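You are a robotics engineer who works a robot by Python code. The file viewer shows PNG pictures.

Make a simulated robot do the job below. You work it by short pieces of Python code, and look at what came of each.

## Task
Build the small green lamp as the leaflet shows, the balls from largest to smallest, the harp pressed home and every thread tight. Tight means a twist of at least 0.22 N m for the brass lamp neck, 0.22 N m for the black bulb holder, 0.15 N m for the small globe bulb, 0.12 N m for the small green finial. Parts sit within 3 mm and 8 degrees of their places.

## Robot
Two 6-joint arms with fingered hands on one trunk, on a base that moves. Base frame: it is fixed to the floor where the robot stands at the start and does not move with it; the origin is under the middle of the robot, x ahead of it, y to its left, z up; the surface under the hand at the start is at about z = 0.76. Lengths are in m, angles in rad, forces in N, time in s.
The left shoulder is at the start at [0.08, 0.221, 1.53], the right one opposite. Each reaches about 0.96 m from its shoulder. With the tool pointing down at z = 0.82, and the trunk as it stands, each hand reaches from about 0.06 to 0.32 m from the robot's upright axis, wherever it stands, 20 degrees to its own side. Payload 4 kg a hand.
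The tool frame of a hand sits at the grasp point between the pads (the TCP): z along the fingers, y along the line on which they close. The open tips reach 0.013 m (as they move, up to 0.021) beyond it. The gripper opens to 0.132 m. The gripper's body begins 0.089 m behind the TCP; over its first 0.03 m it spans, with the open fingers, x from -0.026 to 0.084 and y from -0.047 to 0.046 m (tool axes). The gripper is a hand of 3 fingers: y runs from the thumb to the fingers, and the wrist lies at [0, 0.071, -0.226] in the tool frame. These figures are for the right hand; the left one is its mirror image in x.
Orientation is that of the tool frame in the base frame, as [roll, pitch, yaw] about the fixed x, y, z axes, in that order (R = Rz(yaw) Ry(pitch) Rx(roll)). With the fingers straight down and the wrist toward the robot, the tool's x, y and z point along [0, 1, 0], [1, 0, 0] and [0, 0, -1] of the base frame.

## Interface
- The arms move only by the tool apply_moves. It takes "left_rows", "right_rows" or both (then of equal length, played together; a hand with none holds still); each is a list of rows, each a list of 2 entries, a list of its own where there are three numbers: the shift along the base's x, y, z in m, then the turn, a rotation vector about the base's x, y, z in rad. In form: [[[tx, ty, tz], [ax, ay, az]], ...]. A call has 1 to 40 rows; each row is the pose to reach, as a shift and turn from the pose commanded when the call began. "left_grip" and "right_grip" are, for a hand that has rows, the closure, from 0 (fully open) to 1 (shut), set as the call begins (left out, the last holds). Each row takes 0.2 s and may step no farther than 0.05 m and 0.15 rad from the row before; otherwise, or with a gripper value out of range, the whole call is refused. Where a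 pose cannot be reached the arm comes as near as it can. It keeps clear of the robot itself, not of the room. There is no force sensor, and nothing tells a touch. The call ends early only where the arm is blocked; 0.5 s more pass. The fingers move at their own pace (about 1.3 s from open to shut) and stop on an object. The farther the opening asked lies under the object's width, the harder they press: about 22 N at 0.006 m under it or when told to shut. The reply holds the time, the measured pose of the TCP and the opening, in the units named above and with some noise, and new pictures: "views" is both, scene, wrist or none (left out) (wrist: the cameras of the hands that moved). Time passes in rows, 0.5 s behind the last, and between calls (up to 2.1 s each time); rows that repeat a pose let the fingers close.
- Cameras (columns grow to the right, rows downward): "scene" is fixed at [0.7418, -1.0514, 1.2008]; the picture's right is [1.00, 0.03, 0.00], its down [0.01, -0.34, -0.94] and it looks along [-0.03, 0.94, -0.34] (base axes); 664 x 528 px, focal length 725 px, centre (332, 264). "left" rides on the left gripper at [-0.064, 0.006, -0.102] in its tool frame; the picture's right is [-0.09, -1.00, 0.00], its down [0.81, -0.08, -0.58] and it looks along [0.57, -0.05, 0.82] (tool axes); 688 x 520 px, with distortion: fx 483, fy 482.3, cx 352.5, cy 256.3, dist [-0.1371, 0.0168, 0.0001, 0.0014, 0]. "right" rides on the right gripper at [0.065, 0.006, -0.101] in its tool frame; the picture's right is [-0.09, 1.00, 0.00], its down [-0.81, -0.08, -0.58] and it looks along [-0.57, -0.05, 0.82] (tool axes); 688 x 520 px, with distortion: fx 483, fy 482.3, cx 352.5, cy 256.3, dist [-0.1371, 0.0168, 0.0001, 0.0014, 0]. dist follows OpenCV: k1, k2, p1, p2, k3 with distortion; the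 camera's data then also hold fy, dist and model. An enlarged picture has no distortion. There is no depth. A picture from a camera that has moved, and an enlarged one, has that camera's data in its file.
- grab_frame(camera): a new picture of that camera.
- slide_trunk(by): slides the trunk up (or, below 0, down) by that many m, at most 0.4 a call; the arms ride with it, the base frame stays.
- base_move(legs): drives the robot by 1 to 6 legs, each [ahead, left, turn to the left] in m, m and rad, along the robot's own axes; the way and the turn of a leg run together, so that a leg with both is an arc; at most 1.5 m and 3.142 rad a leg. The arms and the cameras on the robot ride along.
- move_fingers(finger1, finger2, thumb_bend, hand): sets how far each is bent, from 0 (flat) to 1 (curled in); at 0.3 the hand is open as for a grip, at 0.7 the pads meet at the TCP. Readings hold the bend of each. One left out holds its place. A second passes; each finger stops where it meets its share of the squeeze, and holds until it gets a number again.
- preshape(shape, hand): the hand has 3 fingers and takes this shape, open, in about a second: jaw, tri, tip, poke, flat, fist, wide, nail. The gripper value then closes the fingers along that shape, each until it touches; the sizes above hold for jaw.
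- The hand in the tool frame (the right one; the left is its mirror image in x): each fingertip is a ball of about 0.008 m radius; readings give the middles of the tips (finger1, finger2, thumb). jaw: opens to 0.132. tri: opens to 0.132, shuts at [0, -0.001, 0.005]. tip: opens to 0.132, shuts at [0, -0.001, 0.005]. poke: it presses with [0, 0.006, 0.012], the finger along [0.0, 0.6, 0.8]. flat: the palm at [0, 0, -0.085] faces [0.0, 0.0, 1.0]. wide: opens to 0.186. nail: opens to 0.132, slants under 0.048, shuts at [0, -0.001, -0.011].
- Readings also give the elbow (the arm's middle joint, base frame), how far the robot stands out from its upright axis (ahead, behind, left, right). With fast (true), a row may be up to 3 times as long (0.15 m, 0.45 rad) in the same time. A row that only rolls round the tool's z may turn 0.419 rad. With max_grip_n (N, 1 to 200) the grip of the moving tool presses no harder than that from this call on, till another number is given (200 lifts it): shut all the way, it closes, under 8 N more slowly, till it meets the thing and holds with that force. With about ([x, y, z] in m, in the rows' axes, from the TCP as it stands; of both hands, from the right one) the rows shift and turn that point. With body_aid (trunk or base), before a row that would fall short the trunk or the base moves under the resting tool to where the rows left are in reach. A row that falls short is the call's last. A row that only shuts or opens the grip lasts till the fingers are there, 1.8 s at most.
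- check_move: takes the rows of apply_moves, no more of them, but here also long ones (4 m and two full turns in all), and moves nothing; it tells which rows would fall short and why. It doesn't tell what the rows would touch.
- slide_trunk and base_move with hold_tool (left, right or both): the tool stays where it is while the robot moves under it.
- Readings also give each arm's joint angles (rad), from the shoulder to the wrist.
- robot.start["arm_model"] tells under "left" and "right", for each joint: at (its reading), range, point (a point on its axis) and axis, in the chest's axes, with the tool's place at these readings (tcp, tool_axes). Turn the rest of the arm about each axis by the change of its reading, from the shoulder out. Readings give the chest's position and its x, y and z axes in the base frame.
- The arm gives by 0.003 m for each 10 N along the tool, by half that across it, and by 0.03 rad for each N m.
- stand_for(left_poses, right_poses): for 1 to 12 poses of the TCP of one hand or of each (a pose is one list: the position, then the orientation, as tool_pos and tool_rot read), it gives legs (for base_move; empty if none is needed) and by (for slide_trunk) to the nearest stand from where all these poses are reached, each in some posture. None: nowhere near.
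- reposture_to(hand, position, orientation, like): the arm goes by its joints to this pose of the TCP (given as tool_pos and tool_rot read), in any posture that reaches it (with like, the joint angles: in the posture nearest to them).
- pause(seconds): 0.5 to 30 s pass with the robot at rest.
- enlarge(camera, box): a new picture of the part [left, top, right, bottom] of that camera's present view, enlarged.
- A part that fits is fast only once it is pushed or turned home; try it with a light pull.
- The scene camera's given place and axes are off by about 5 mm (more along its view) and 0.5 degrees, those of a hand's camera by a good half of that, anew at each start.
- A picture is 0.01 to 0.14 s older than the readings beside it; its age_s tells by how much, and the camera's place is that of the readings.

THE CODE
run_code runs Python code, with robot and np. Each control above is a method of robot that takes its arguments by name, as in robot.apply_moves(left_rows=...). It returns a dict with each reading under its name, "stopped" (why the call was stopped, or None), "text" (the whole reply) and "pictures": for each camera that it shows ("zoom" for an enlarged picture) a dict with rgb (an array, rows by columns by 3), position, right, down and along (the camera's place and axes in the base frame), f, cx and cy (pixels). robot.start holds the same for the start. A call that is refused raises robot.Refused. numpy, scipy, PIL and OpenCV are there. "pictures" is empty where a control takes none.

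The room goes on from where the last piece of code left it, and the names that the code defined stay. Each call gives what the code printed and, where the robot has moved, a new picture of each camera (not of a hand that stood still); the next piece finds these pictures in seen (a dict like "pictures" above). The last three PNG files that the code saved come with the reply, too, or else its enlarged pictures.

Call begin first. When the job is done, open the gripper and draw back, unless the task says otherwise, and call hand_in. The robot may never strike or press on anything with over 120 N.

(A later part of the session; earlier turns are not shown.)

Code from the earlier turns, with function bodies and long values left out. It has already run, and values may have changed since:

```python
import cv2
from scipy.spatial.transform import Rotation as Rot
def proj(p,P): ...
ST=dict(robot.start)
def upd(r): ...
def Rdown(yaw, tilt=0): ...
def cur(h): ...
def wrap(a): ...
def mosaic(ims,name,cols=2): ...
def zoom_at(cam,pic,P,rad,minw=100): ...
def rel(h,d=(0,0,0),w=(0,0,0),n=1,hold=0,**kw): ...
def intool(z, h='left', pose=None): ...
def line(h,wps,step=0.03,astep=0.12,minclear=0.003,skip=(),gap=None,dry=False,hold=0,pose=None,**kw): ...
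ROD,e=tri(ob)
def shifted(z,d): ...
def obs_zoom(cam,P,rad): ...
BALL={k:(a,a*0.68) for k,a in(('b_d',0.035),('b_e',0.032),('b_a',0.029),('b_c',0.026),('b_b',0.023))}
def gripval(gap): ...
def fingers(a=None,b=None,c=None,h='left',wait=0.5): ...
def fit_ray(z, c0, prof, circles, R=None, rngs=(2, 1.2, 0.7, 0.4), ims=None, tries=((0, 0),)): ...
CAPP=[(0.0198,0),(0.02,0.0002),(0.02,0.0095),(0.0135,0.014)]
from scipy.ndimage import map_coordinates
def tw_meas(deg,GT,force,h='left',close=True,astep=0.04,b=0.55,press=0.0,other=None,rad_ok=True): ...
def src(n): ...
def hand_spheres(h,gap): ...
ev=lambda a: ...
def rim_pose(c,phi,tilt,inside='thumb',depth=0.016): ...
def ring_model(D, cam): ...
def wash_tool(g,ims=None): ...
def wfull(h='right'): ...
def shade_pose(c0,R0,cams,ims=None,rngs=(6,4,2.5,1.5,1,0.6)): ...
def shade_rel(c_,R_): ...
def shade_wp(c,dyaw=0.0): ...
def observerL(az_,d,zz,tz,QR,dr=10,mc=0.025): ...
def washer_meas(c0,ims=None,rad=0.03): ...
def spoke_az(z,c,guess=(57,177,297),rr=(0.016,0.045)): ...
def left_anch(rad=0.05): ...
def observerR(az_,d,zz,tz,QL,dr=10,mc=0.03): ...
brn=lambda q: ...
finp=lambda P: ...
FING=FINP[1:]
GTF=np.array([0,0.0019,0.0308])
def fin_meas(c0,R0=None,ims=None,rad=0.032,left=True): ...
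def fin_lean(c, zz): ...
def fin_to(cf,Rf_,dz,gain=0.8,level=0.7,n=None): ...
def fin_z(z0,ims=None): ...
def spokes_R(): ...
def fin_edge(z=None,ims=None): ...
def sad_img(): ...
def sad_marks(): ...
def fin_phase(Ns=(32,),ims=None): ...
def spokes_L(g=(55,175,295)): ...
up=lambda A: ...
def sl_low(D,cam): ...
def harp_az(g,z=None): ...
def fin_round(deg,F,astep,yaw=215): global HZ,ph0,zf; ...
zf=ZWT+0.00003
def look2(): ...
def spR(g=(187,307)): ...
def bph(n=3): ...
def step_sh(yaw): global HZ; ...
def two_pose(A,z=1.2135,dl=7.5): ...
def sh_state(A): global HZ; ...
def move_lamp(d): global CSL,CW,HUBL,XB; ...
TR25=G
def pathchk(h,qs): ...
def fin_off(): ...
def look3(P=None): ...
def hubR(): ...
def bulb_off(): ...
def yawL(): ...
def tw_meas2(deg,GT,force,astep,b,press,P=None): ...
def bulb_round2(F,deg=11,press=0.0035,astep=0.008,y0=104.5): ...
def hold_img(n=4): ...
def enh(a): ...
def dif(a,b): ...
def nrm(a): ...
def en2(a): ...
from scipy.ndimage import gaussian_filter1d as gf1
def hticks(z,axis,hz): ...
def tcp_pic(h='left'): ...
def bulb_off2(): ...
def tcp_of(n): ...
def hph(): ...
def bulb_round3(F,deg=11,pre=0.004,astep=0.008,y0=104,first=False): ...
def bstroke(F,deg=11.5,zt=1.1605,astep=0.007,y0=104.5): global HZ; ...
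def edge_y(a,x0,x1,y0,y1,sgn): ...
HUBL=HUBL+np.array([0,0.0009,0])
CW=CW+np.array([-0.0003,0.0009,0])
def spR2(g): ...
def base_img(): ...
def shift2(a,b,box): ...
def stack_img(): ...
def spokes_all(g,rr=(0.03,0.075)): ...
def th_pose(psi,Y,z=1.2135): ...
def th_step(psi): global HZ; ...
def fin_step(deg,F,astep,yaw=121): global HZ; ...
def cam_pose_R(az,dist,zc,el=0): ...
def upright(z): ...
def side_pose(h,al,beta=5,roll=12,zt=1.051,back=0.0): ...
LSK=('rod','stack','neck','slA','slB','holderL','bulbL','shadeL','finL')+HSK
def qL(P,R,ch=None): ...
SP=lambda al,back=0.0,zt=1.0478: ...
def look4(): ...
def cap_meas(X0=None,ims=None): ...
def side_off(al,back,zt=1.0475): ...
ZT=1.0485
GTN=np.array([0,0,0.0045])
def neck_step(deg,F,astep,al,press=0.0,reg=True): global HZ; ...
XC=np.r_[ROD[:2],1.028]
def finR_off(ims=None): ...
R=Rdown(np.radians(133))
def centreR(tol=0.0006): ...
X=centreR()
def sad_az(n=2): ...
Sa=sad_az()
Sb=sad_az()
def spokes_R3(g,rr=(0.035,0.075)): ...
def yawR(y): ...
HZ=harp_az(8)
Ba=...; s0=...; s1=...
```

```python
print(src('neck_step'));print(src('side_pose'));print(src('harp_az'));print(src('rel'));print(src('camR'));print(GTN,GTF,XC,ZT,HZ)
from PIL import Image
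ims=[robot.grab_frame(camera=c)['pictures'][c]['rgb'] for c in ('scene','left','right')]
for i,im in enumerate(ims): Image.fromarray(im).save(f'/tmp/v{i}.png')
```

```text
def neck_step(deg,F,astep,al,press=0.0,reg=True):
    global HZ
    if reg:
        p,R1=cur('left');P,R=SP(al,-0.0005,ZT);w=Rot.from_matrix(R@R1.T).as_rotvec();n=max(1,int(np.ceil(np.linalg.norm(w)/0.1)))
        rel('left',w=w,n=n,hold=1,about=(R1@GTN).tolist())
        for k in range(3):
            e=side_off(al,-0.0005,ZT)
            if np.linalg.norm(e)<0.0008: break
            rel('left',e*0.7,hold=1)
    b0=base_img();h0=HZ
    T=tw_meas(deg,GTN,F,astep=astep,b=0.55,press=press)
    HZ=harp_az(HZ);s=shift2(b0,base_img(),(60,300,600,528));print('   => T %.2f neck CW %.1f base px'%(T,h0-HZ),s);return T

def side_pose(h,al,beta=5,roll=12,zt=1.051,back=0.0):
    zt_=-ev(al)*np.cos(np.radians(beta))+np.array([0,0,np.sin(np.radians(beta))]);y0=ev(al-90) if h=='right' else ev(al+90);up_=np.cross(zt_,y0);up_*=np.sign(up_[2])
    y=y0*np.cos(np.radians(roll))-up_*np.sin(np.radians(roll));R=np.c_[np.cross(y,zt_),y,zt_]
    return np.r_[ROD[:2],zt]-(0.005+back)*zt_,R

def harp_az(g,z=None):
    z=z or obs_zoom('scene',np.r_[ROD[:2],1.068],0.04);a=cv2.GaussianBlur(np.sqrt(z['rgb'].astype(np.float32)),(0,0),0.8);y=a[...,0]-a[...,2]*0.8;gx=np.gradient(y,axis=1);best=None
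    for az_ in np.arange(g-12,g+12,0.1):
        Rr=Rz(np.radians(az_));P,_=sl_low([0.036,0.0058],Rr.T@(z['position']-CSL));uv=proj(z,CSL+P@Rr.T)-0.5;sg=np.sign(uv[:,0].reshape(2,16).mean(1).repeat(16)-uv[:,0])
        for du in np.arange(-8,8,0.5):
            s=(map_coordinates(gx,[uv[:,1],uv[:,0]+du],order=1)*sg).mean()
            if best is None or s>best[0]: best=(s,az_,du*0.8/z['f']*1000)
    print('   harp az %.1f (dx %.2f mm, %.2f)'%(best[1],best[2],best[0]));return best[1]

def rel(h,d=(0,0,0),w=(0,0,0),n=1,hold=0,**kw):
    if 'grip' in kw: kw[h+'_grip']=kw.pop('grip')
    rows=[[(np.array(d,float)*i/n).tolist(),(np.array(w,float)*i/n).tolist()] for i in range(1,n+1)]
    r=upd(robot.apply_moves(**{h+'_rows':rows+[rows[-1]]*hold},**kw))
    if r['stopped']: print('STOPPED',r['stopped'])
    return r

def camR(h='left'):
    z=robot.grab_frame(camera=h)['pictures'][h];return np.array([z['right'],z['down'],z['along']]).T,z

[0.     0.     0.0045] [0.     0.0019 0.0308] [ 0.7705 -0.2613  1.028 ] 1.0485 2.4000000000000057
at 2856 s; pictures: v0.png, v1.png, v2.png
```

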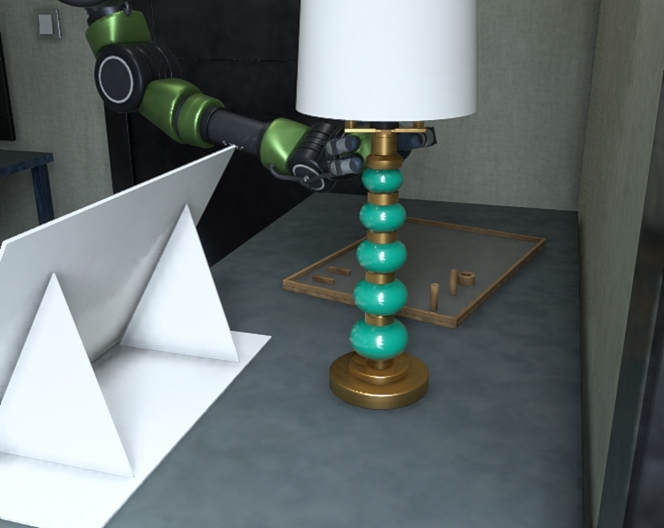

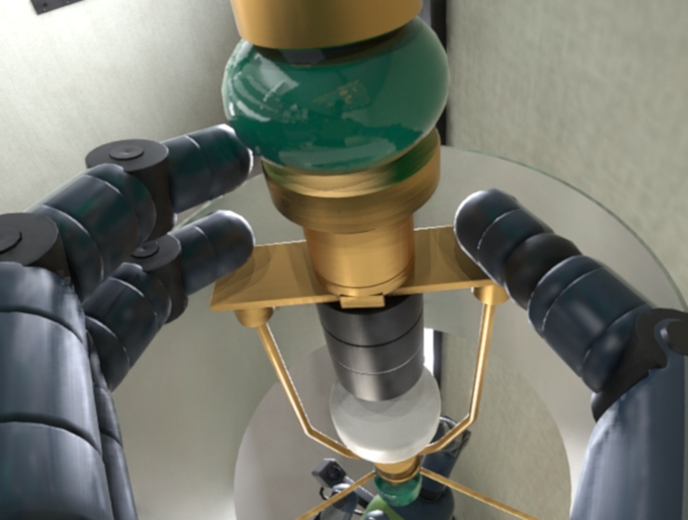

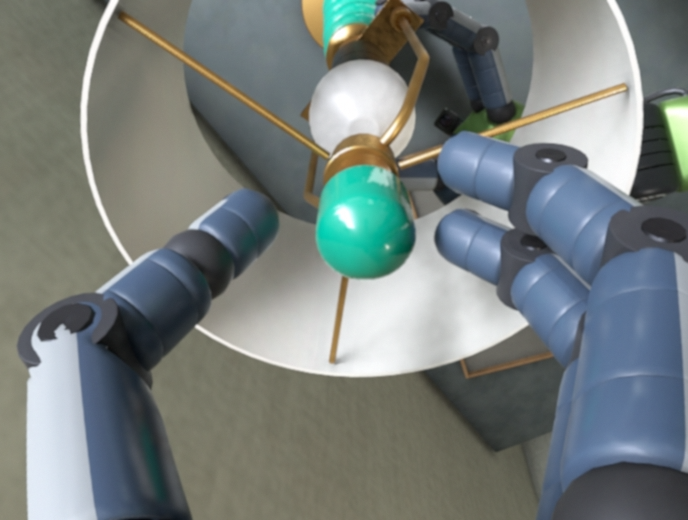

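```python
X=centreR()
upd(robot.apply_moves(right_rows=[[[0,0,0],[0,0,0]]]*5,right_grip=1.0,max_grip_n=12))
print('R gap',ST['right_finger_gap'],ST['right_fingertips'])
al=96
p,R1=cur('left');P,R=SP(al,-0.0005,ZT);w=Rot.from_matrix(R@R1.T).as_rotvec();n=max(1,int(np.ceil(np.linalg.norm(w)/0.1)));print(w)
rel('left',w=w,n=n,hold=1,about=(R1@GTN).tolist())
for k in range(3):
    e=side_off(al,-0.0005,ZT)
    if np.linalg.norm(e)<0.0008: break
    rel('left',e*0.7,hold=1)
print('R gap',ST['right_finger_gap'],ST['right_fingertips'],ST['left_fingertips'])
HZ=harp_az(HZ)
```

```text
finial [ 0.7695 -0.2615  1.2105] in tool [-0.5  2.  30. ] [0.97]
R gap 0.0203 [[0.0122, 0.0161, 0.0052], [-0.0113, 0.0193, 0.0044], [-0.0001, -0.019, 0.0038]]
[0.0031 0.0051 0.0698]
off [ 1.4 -1.8  0.2] [0.72] 0.71
off [-0.2 -1.  -0.2] [0.71] 0.64
off [-0.7  0.4  0.8] [0.71] 0.65
R gap 0.019 [[0.0119, 0.0147, 0.0042], [-0.0129, 0.0175, 0.0047], [-0.0004, -0.0172, 0.0028]] [[-0.0115, 0.0326, 0.0054], [0.0114, 0.0331, 0.0047], [-0.0002, -0.0337, 0.0053]]
   harp az 1.2 (dx -1.10 mm, 0.45)
at 2861 s; pictures: scene, right, left, 6162_zoom.png, 6165_zoom.png, 6168_zoom.png
```

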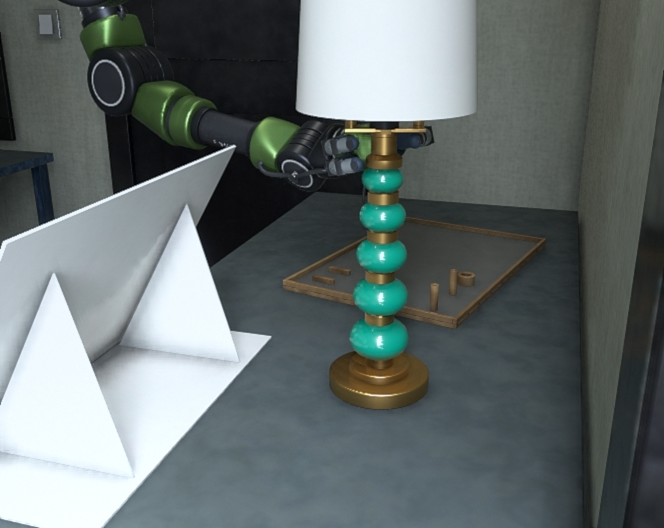

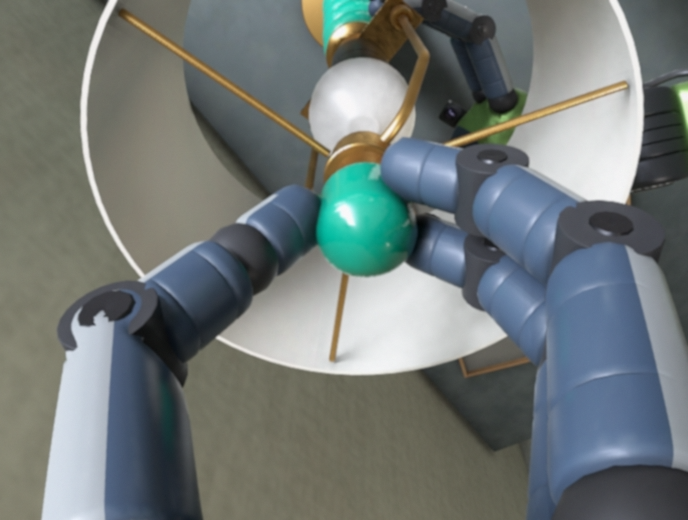

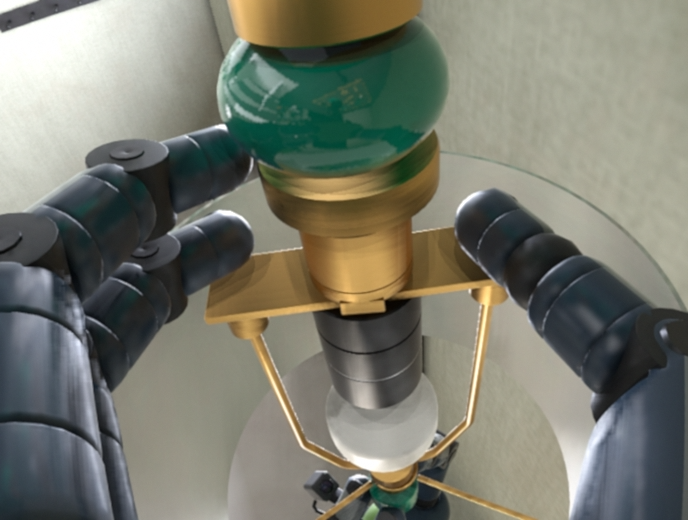

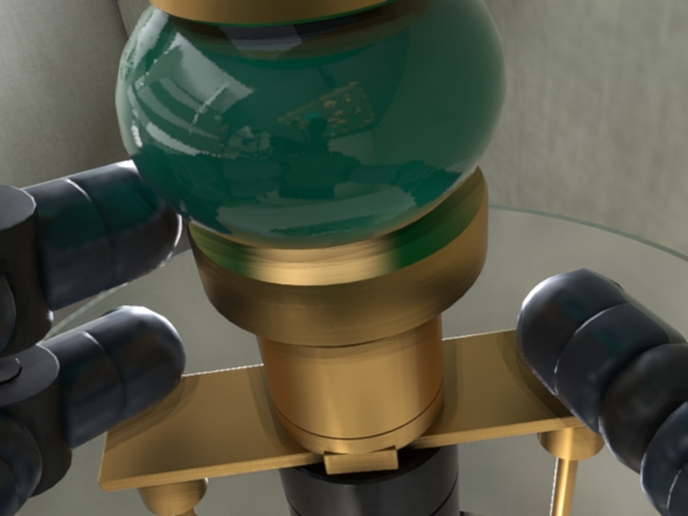

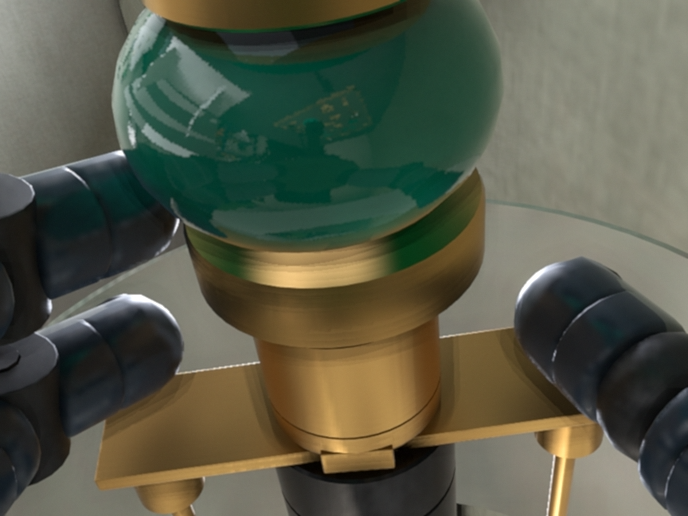

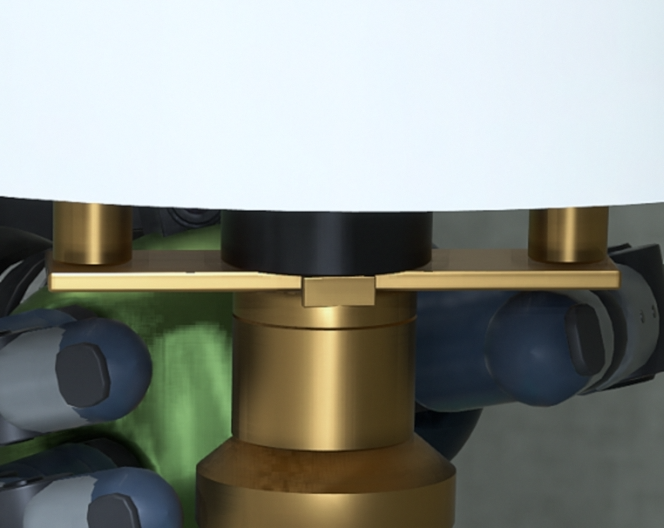

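```python
b0=base_img()
upd(robot.apply_moves(left_rows=[[[0,0,0],[0,0,0]]]*5,left_grip=1.0,max_grip_n=9))
print('L gap',ST['left_finger_gap'],ST['left_fingertips'],'R gap',ST['right_finger_gap'],ST['right_fingertips'])
upd(robot.pause(seconds=0.6))
print('L gap',ST['left_finger_gap'],ST['left_fingertips'],'R gap',ST['right_finger_gap'],ST['right_fingertips'])
HZ=harp_az(HZ);print(shift2(b0,base_img(),(60,300,600,528)))
```

```text
L gap 0.025 [[-0.0126, 0.028, 0.0049], [0.0123, 0.0178, 0.0058], [0.0002, -0.0195, 0.0038]] R gap 0.0162 [[0.0118, 0.0075, 0.0025], [-0.0129, 0.0175, 0.0047], [0.0006, -0.0106, 0.0015]]
L gap 0.0247 [[-0.0122, 0.0251, 0.0045], [0.0119, 0.0154, 0.0041], [0.0002, -0.0144, 0.0017]] R gap 0.016 [[0.0117, 0.0064, 0.0023], [-0.0129, 0.0175, 0.0047], [0.0004, -0.013, 0.0023]]
   harp az 13.1 (dx -1.25 mm, 0.08)
[2.47 1.94]
at 2864 s; pictures: scene, right, left, 6181_zoom.png, 6183_zoom.png, 6185_zoom.png
```

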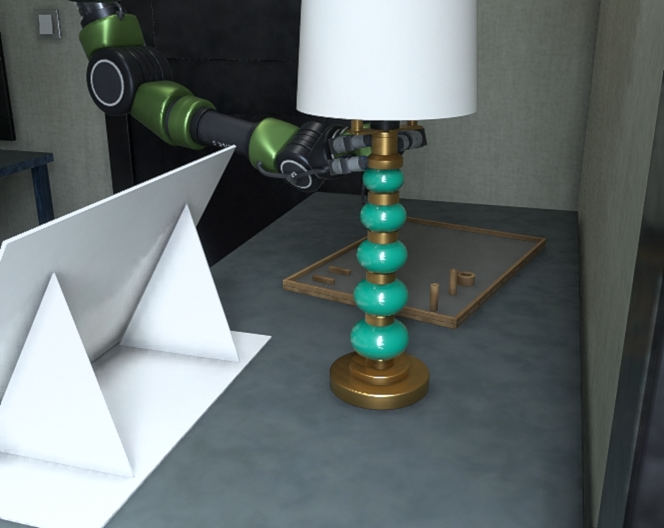

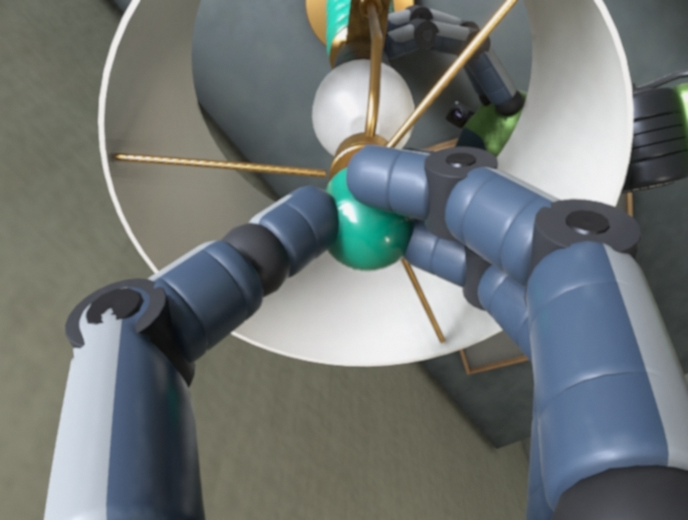

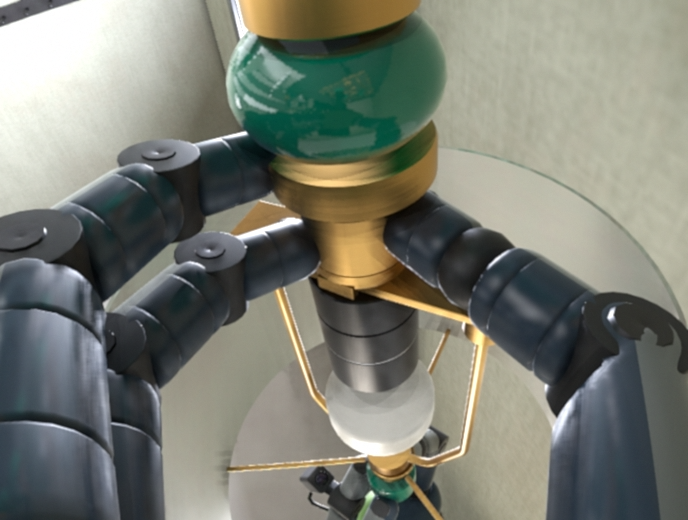

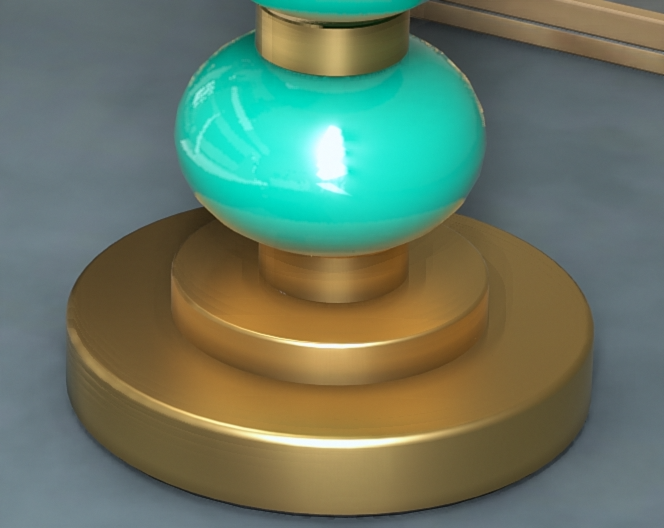

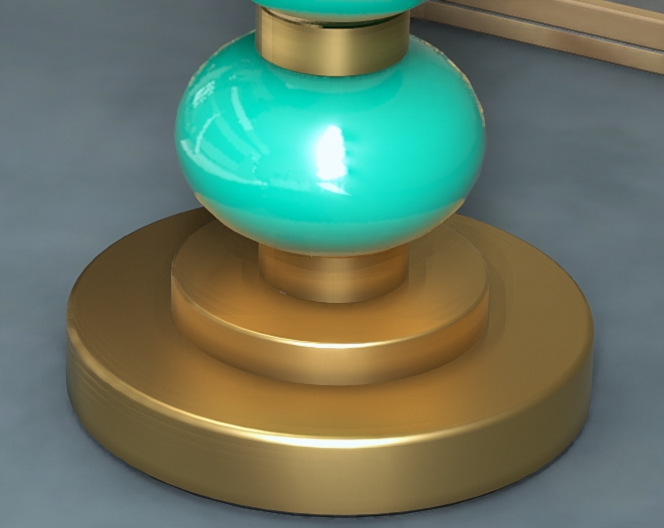

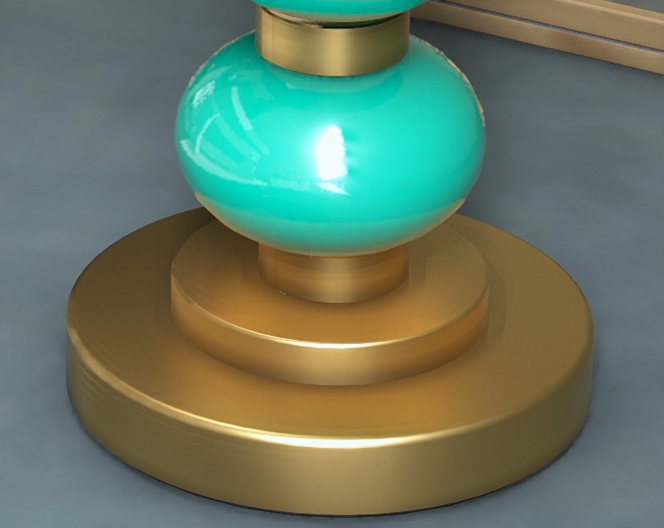

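```python
upd(robot.apply_moves(left_rows=[[[0,0,0],[0,0,0]]]*5,right_rows=[[[0,0,0],[0,0,0]]]*5,left_grip=gripval(0.054),right_grip=gripval(0.046)))
upd(robot.pause(seconds=1.0))
print('L gap',ST['left_finger_gap'],ST['left_fingertips'],'R gap',ST['right_finger_gap'],ST['right_fingertips'])
HZ=harp_az(30);print(shift2(b0,base_img(),(60,300,600,528)))
print(spokes_R3(62))
finR_off()
```

```text
L gap 0.0546 [[-0.0121, 0.035, 0.0054], [0.0124, 0.0346, 0.0046], [-0.0001, -0.0376, 0.0044]] R gap 0.047 [[0.0115, 0.0328, 0.0053], [-0.0113, 0.0322, 0.0063], [-0.0006, -0.032, 0.0038]]
   harp az 33.1 (dx -0.55 mm, 0.41)
[2.3 1. ]
   spokes R [63.5, 63.4, 65.5] 0.79
64.13333333333334
finial [ 0.7706 -0.2617  1.2101] in tool [-0.   1.9 30.6] [0.97]
at 2867 s; pictures: scene, right, left, 6196_zoom.png, 6199_zoom.png, 6202_zoom.png
```

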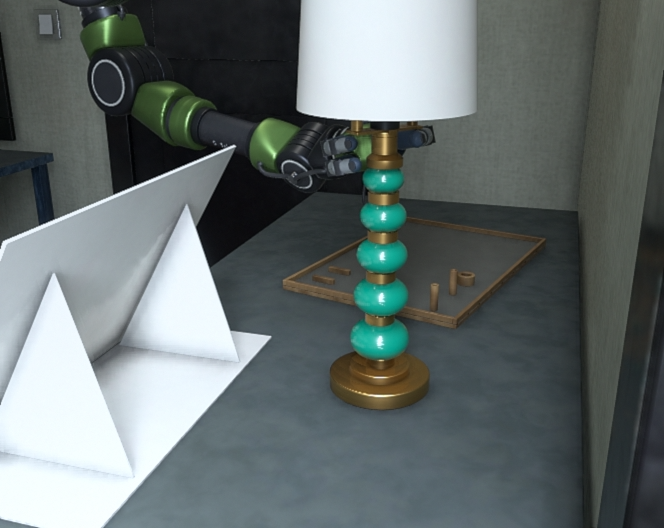

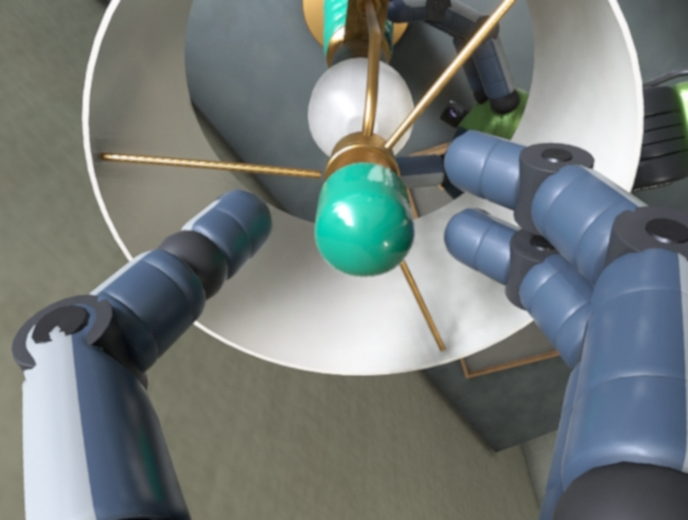

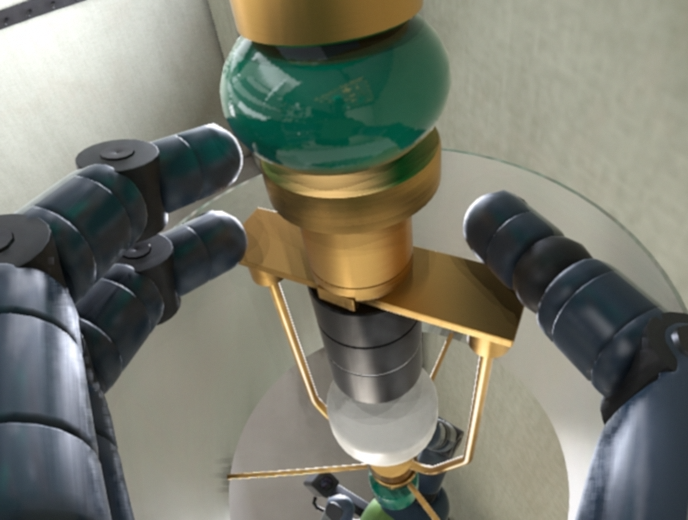

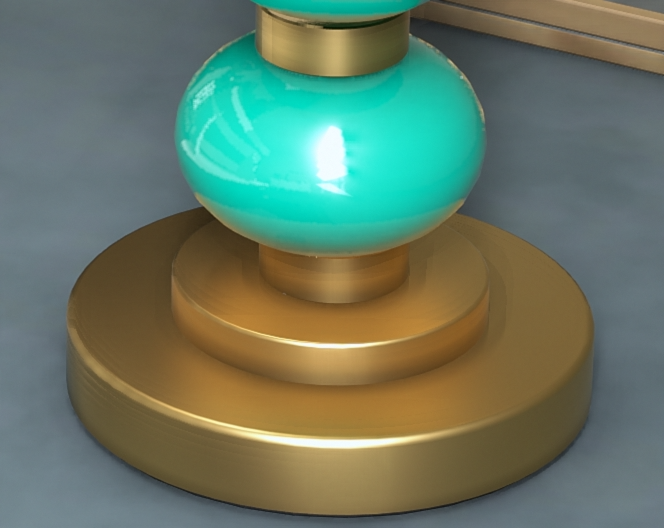

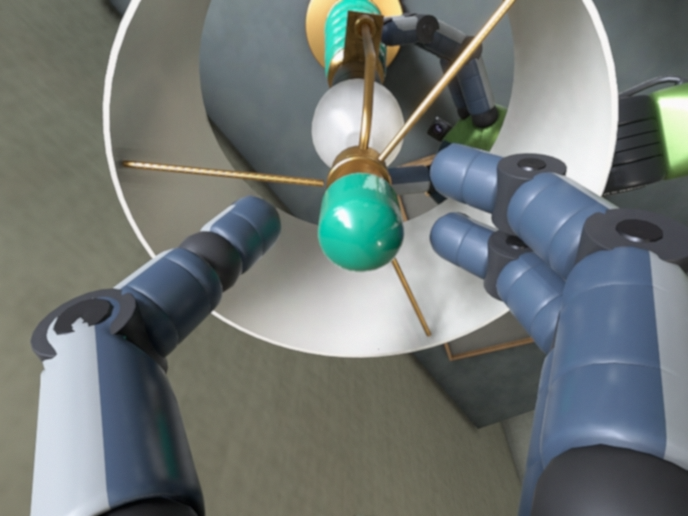

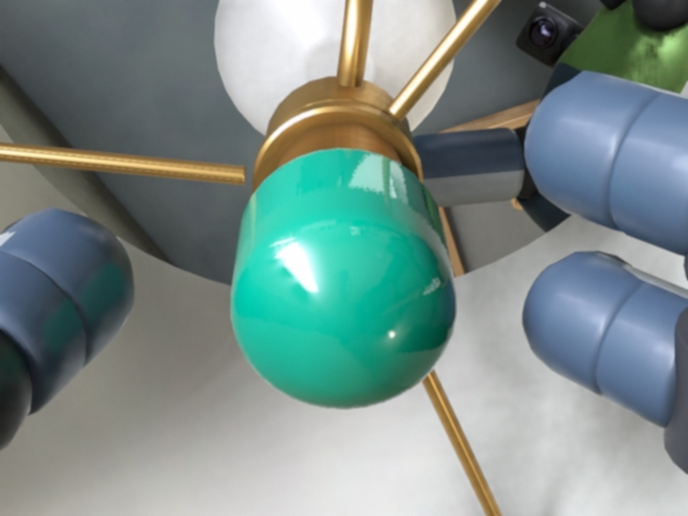

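```python
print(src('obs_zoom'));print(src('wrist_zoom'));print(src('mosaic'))
zs=[obs_zoom('scene',np.r_[ROD[:2],z],0.036) for z in (1.03,0.975,0.92,0.865,0.81)]
import cv2
row1=np.hstack([z['rgb'] for z in zs[:2]]);row2=np.hstack([z['rgb'] for z in zs[2:4]])
Image.fromarray(np.vstack([row1,row2])).save('/tmp/a.png');Image.fromarray(zs[4]['rgb']).save('/tmp/b.png')
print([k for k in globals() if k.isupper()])
```

```text
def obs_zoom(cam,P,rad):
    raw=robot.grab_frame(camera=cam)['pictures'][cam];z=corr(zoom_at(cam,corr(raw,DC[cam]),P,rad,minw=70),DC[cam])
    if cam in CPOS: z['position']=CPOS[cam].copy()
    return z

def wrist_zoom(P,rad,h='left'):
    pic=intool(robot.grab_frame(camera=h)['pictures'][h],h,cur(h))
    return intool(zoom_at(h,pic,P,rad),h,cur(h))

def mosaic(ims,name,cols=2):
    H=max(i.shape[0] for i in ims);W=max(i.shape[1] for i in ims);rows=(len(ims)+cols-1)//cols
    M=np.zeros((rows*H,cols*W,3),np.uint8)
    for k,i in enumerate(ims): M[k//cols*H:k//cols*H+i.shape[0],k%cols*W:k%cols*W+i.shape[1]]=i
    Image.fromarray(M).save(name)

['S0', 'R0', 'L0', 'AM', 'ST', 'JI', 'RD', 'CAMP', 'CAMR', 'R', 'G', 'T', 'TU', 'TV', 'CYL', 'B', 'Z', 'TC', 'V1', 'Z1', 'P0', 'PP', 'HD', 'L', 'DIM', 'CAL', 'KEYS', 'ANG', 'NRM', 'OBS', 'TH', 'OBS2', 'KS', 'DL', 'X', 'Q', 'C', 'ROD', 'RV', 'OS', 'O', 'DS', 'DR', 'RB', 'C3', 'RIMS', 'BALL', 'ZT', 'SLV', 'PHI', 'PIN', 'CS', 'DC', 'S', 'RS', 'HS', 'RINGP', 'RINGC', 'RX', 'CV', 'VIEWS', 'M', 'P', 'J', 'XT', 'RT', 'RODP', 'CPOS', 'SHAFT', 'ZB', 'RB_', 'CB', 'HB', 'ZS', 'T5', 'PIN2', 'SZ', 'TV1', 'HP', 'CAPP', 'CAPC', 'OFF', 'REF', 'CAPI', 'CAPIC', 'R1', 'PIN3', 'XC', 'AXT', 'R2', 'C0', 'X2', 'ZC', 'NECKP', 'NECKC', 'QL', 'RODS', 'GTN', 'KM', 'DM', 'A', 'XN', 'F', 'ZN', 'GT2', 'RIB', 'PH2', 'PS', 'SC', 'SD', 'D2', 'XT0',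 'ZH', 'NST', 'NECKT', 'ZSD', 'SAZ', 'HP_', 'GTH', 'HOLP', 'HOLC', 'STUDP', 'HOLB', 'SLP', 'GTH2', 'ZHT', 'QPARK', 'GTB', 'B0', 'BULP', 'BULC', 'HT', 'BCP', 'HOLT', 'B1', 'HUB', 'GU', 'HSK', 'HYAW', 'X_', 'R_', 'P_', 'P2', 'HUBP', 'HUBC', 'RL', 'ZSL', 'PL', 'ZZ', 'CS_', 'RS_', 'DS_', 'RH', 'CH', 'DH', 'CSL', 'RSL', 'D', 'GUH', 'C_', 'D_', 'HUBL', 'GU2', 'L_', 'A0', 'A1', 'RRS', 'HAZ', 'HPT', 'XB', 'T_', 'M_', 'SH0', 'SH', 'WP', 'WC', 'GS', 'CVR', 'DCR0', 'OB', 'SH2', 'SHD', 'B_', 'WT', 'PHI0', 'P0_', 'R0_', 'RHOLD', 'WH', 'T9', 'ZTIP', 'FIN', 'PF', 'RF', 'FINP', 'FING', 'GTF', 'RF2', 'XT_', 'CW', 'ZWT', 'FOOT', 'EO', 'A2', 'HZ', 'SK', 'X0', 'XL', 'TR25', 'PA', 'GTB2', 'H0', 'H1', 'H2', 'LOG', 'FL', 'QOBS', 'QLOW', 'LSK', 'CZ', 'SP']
at 2867 s; pictures: a.png, b.png
```

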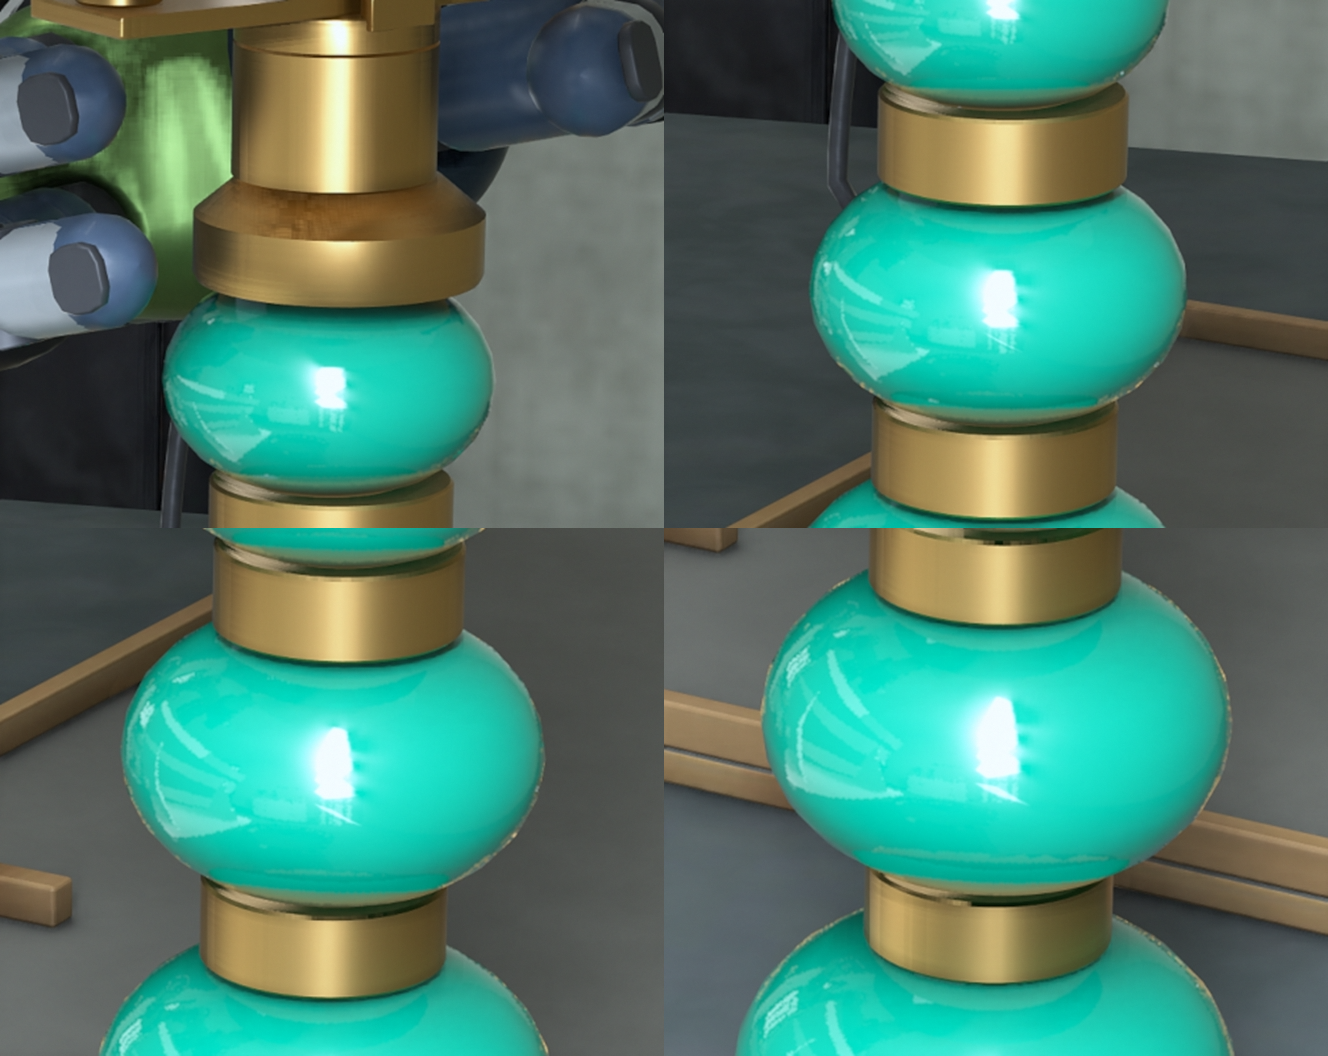

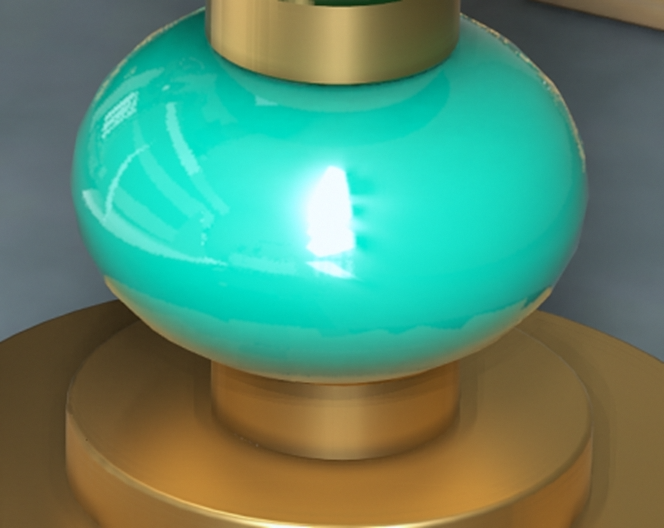

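```python
def finR_step(deg,F,astep,yaw):
    global HZ
    yawR(yaw);centreR();b0=base_img();h0=HZ
    T=tw_meas(deg,GTF,F,h='right',astep=astep,b=0.58)
    HZ=harp_az(max(HZ-deg*0.8,2.0));s=shift2(b0,base_img(),(60,300,600,528));print('   => T %.2f harp CW %.1f base px'%(T,h0-HZ),s);return T
finR_step(22,14,0.04,146)
finR_step(22,200,0.03,146)
print(spokes_R3(HZ+31))
```

```text
finial [ 0.7704 -0.263   1.211 ] in tool [-1.   0.6 30.6] [0.94]
finial [ 0.7714 -0.2637  1.2098] in tool [-0.3  1.7 30.8] [0.97]
spring [-0.0017 -0.0036 -0.0016] later [-0.0014 -0.0039  0.0009] -> 0.05 / -0.03 Nm gap 0.0194
   harp az 21.8 (dx -0.39 mm, 0.42)
   => T 0.05 harp CW 11.3 base px [ 0. -0.]
finial [ 0.7705 -0.2625  1.2117] in tool [ 0.5  1.6 31. ] [0.93]
finial [ 0.7705 -0.2626  1.2117] in tool [ 0.6  1.7 30.9] [0.96]
finial [ 0.7705 -0.2625  1.2117] in tool [ 0.6  1.7 30.9] [0.98]
spring [-0.0011  0.0001 -0.0041] later [-0.0005 -0.0004 -0.0017] -> 0.14 / 0.06 Nm gap 0.017
   harp az 5.3 (dx -0.31 mm, 0.46)
   => T 0.14 harp CW 16.5 base px [-0.03 -0.  ]
   spokes R [35.9, 36.3, 38.1] 0.78
36.76666666666666
at 2883 s; pictures: scene, right, 6271_zoom.png, 6273_zoom.png, 6276_zoom.png
```

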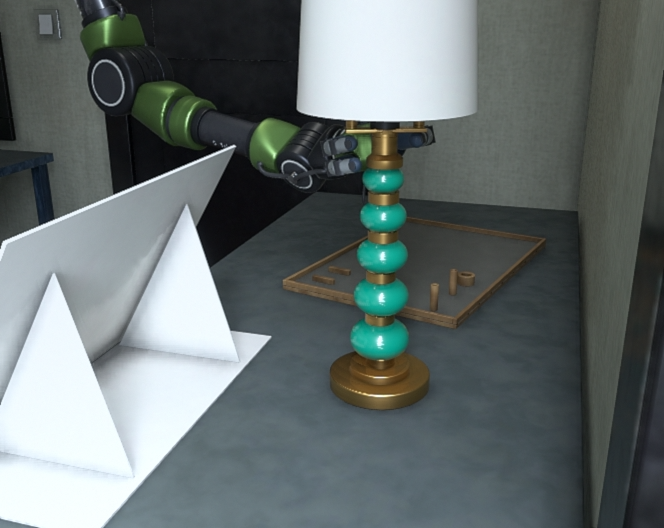

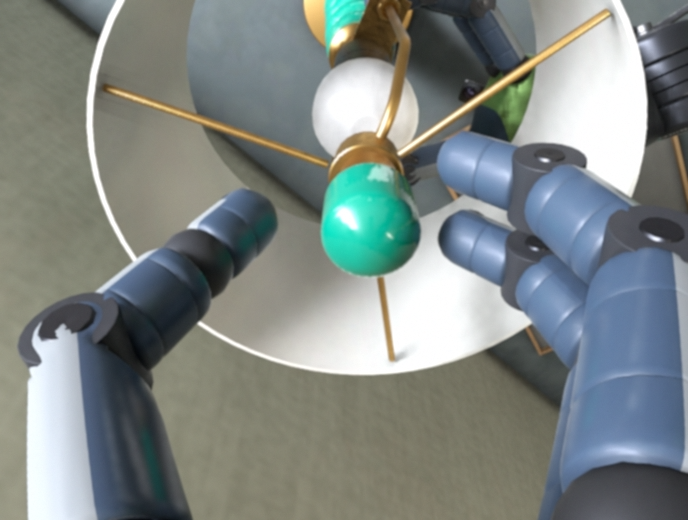

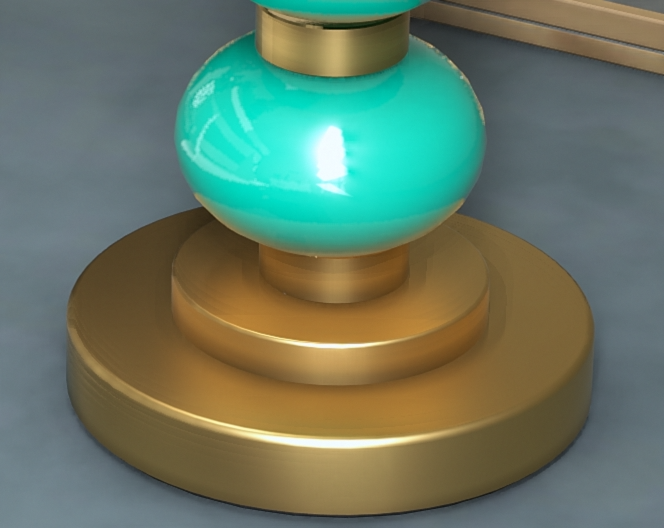

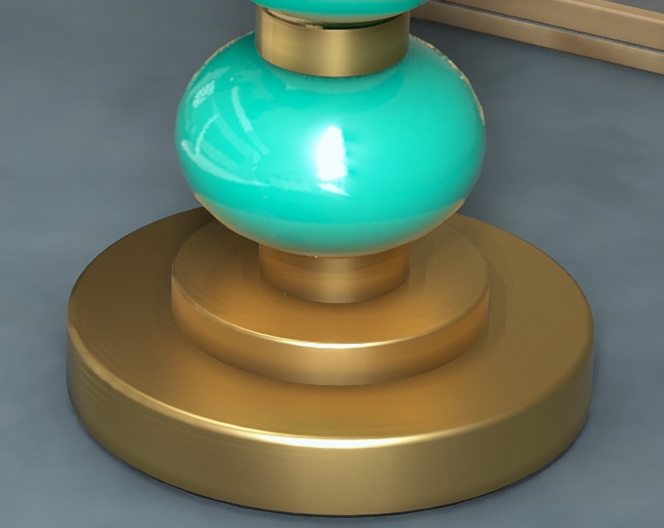

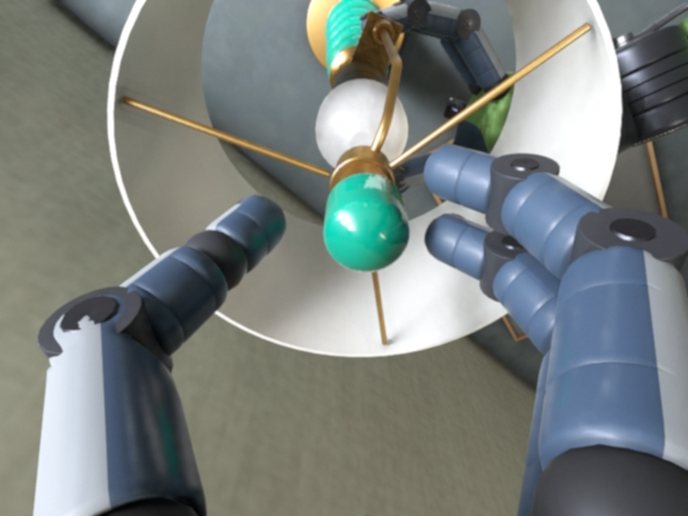

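```python
finR_step(20,200,0.02,144)
print(spokes_R3(HZ+31))
finR_step(20,200,0.02,144)
print(spokes_R3(HZ+31))
```

```text
finial [ 0.7714 -0.2621  1.2107] in tool [ 0.4  2.7 30.6] [0.99]
finial [ 0.771  -0.2635  1.2091] in tool [ 0.   2.3 30.9] [0.97]
spring [-0.0036  0.0002 -0.0075] later [-0.0036 -0.0002 -0.0049] -> 0.25 / 0.16 Nm gap 0.0173
   harp az 1.6 (dx -0.31 mm, 0.46)
   => T 0.25 harp CW 3.7 base px [ 0.01 -0.02]
   spokes R [32.4, 32.9, 35.1] 0.63
33.46666666666667
finial [ 0.7719 -0.2622  1.2116] in tool [-1.1  2.  30.8] [0.99]
finial [ 0.7718 -0.2622  1.2117] in tool [-0.7  1.5 30.8] [0.98]
finial [ 0.7705 -0.2613  1.212 ] in tool [ 0.2  2.3 31.1] [0.99]
spring [-0.0009  0.0002 -0.0098] later [ 0.0001 -0.0029 -0.0067] -> 0.33 / 0.22 Nm gap 0.0183
   harp az 1.4 (dx -0.31 mm, 0.46)
   => T 0.33 harp CW 0.2 base px [-0.05 -0.14]
   spokes R [32.4, 33.2, 34.5] 0.93
33.36666666666667
at 2902 s; pictures: scene, 6339_zoom.png, 6341_zoom.png, 6344_zoom.png
```

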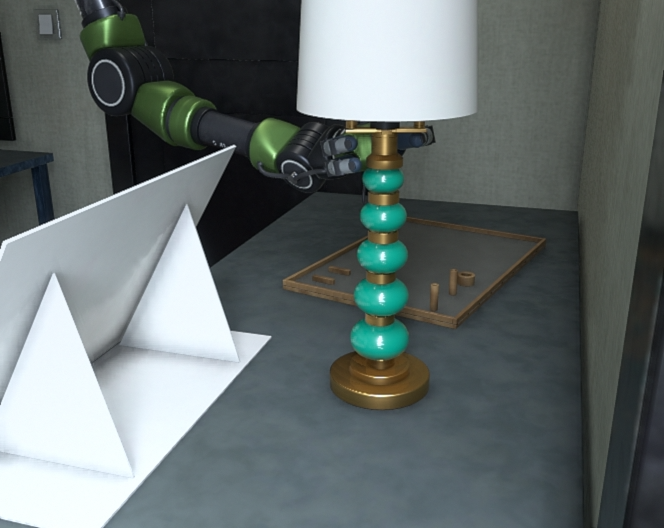

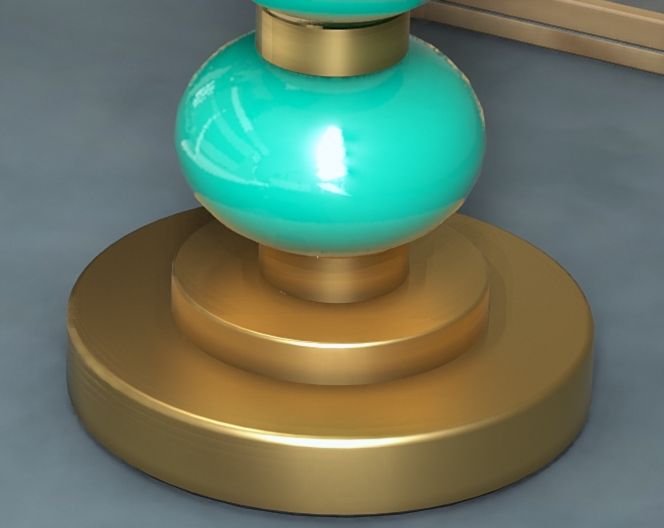

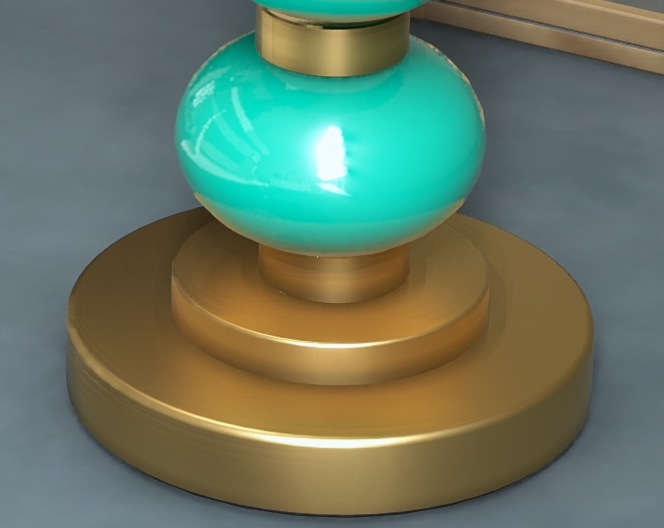

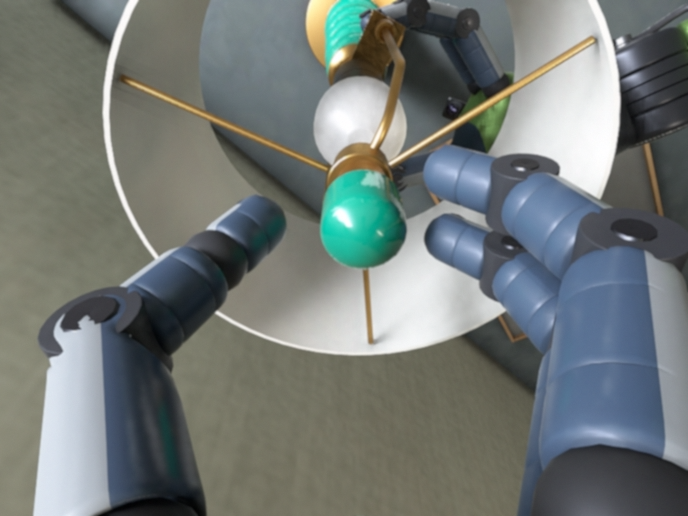

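```python
p,R=cur('left');print(p,R.round(3))
for t in ST['left_fingertips']: print((p+R@np.array(t)).round(4))
print(BALL if not callable(BALL) else 'fn');print(CAPP, XC, ROD)
print(LSK);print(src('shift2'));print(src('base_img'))
```

```text
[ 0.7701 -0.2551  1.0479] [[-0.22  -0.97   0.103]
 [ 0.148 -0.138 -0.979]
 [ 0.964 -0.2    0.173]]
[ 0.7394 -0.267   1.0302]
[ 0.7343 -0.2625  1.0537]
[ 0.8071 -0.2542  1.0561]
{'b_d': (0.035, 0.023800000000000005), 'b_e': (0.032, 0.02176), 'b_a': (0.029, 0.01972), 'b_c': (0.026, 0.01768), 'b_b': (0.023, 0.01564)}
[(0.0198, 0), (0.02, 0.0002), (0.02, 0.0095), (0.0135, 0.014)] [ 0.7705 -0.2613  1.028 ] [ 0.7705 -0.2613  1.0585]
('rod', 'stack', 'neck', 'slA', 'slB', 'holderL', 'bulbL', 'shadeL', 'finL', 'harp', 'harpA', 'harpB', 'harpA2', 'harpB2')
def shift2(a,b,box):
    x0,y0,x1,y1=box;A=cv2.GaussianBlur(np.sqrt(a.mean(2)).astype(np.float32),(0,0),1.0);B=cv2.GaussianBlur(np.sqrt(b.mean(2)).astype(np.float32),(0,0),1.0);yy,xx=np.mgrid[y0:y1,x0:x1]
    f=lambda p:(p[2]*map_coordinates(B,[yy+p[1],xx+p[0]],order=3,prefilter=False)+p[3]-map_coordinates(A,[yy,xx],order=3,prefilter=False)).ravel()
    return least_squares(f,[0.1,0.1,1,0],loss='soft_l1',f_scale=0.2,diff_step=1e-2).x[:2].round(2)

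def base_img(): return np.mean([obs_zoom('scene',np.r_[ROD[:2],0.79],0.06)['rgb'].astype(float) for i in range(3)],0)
at 2902 s; pictures: none, as the robot has not moved
```

```python
fingers(0.48,0.48,0.48)
p,R=cur('left')
line('left',[(p+np.array([0,0.004,-0.017]),R)],step=0.008,skip=LSK,hold=1)
def colimg(n=3): return np.mean([obs_zoom('scene',np.r_[ROD[:2],1.025],0.036)['rgb'].astype(float) for i in range(n)],0)
c0=colimg();Image.fromarray(c0.astype(np.uint8)).save('/tmp/a.png')
p,R=cur('left')
for t in ST['left_fingertips']: print((p+R@np.array(t)).round(4))
```

```text
tips [[-13.0, 43.8, 4.1], [11.8, 42.7, 4.5], [-0.1, -45.3, 4.1]] [0.48, 0.49, 0.48]
line 3 clear (0.056, 'board') margin 0.21 arms 0.177
[ 0.7315 -0.2636  1.0099]
[ 0.7264 -0.2611  1.0346]
[ 0.8151 -0.2494  1.0402]
at 2905 s; pictures: scene, left, a.png
```

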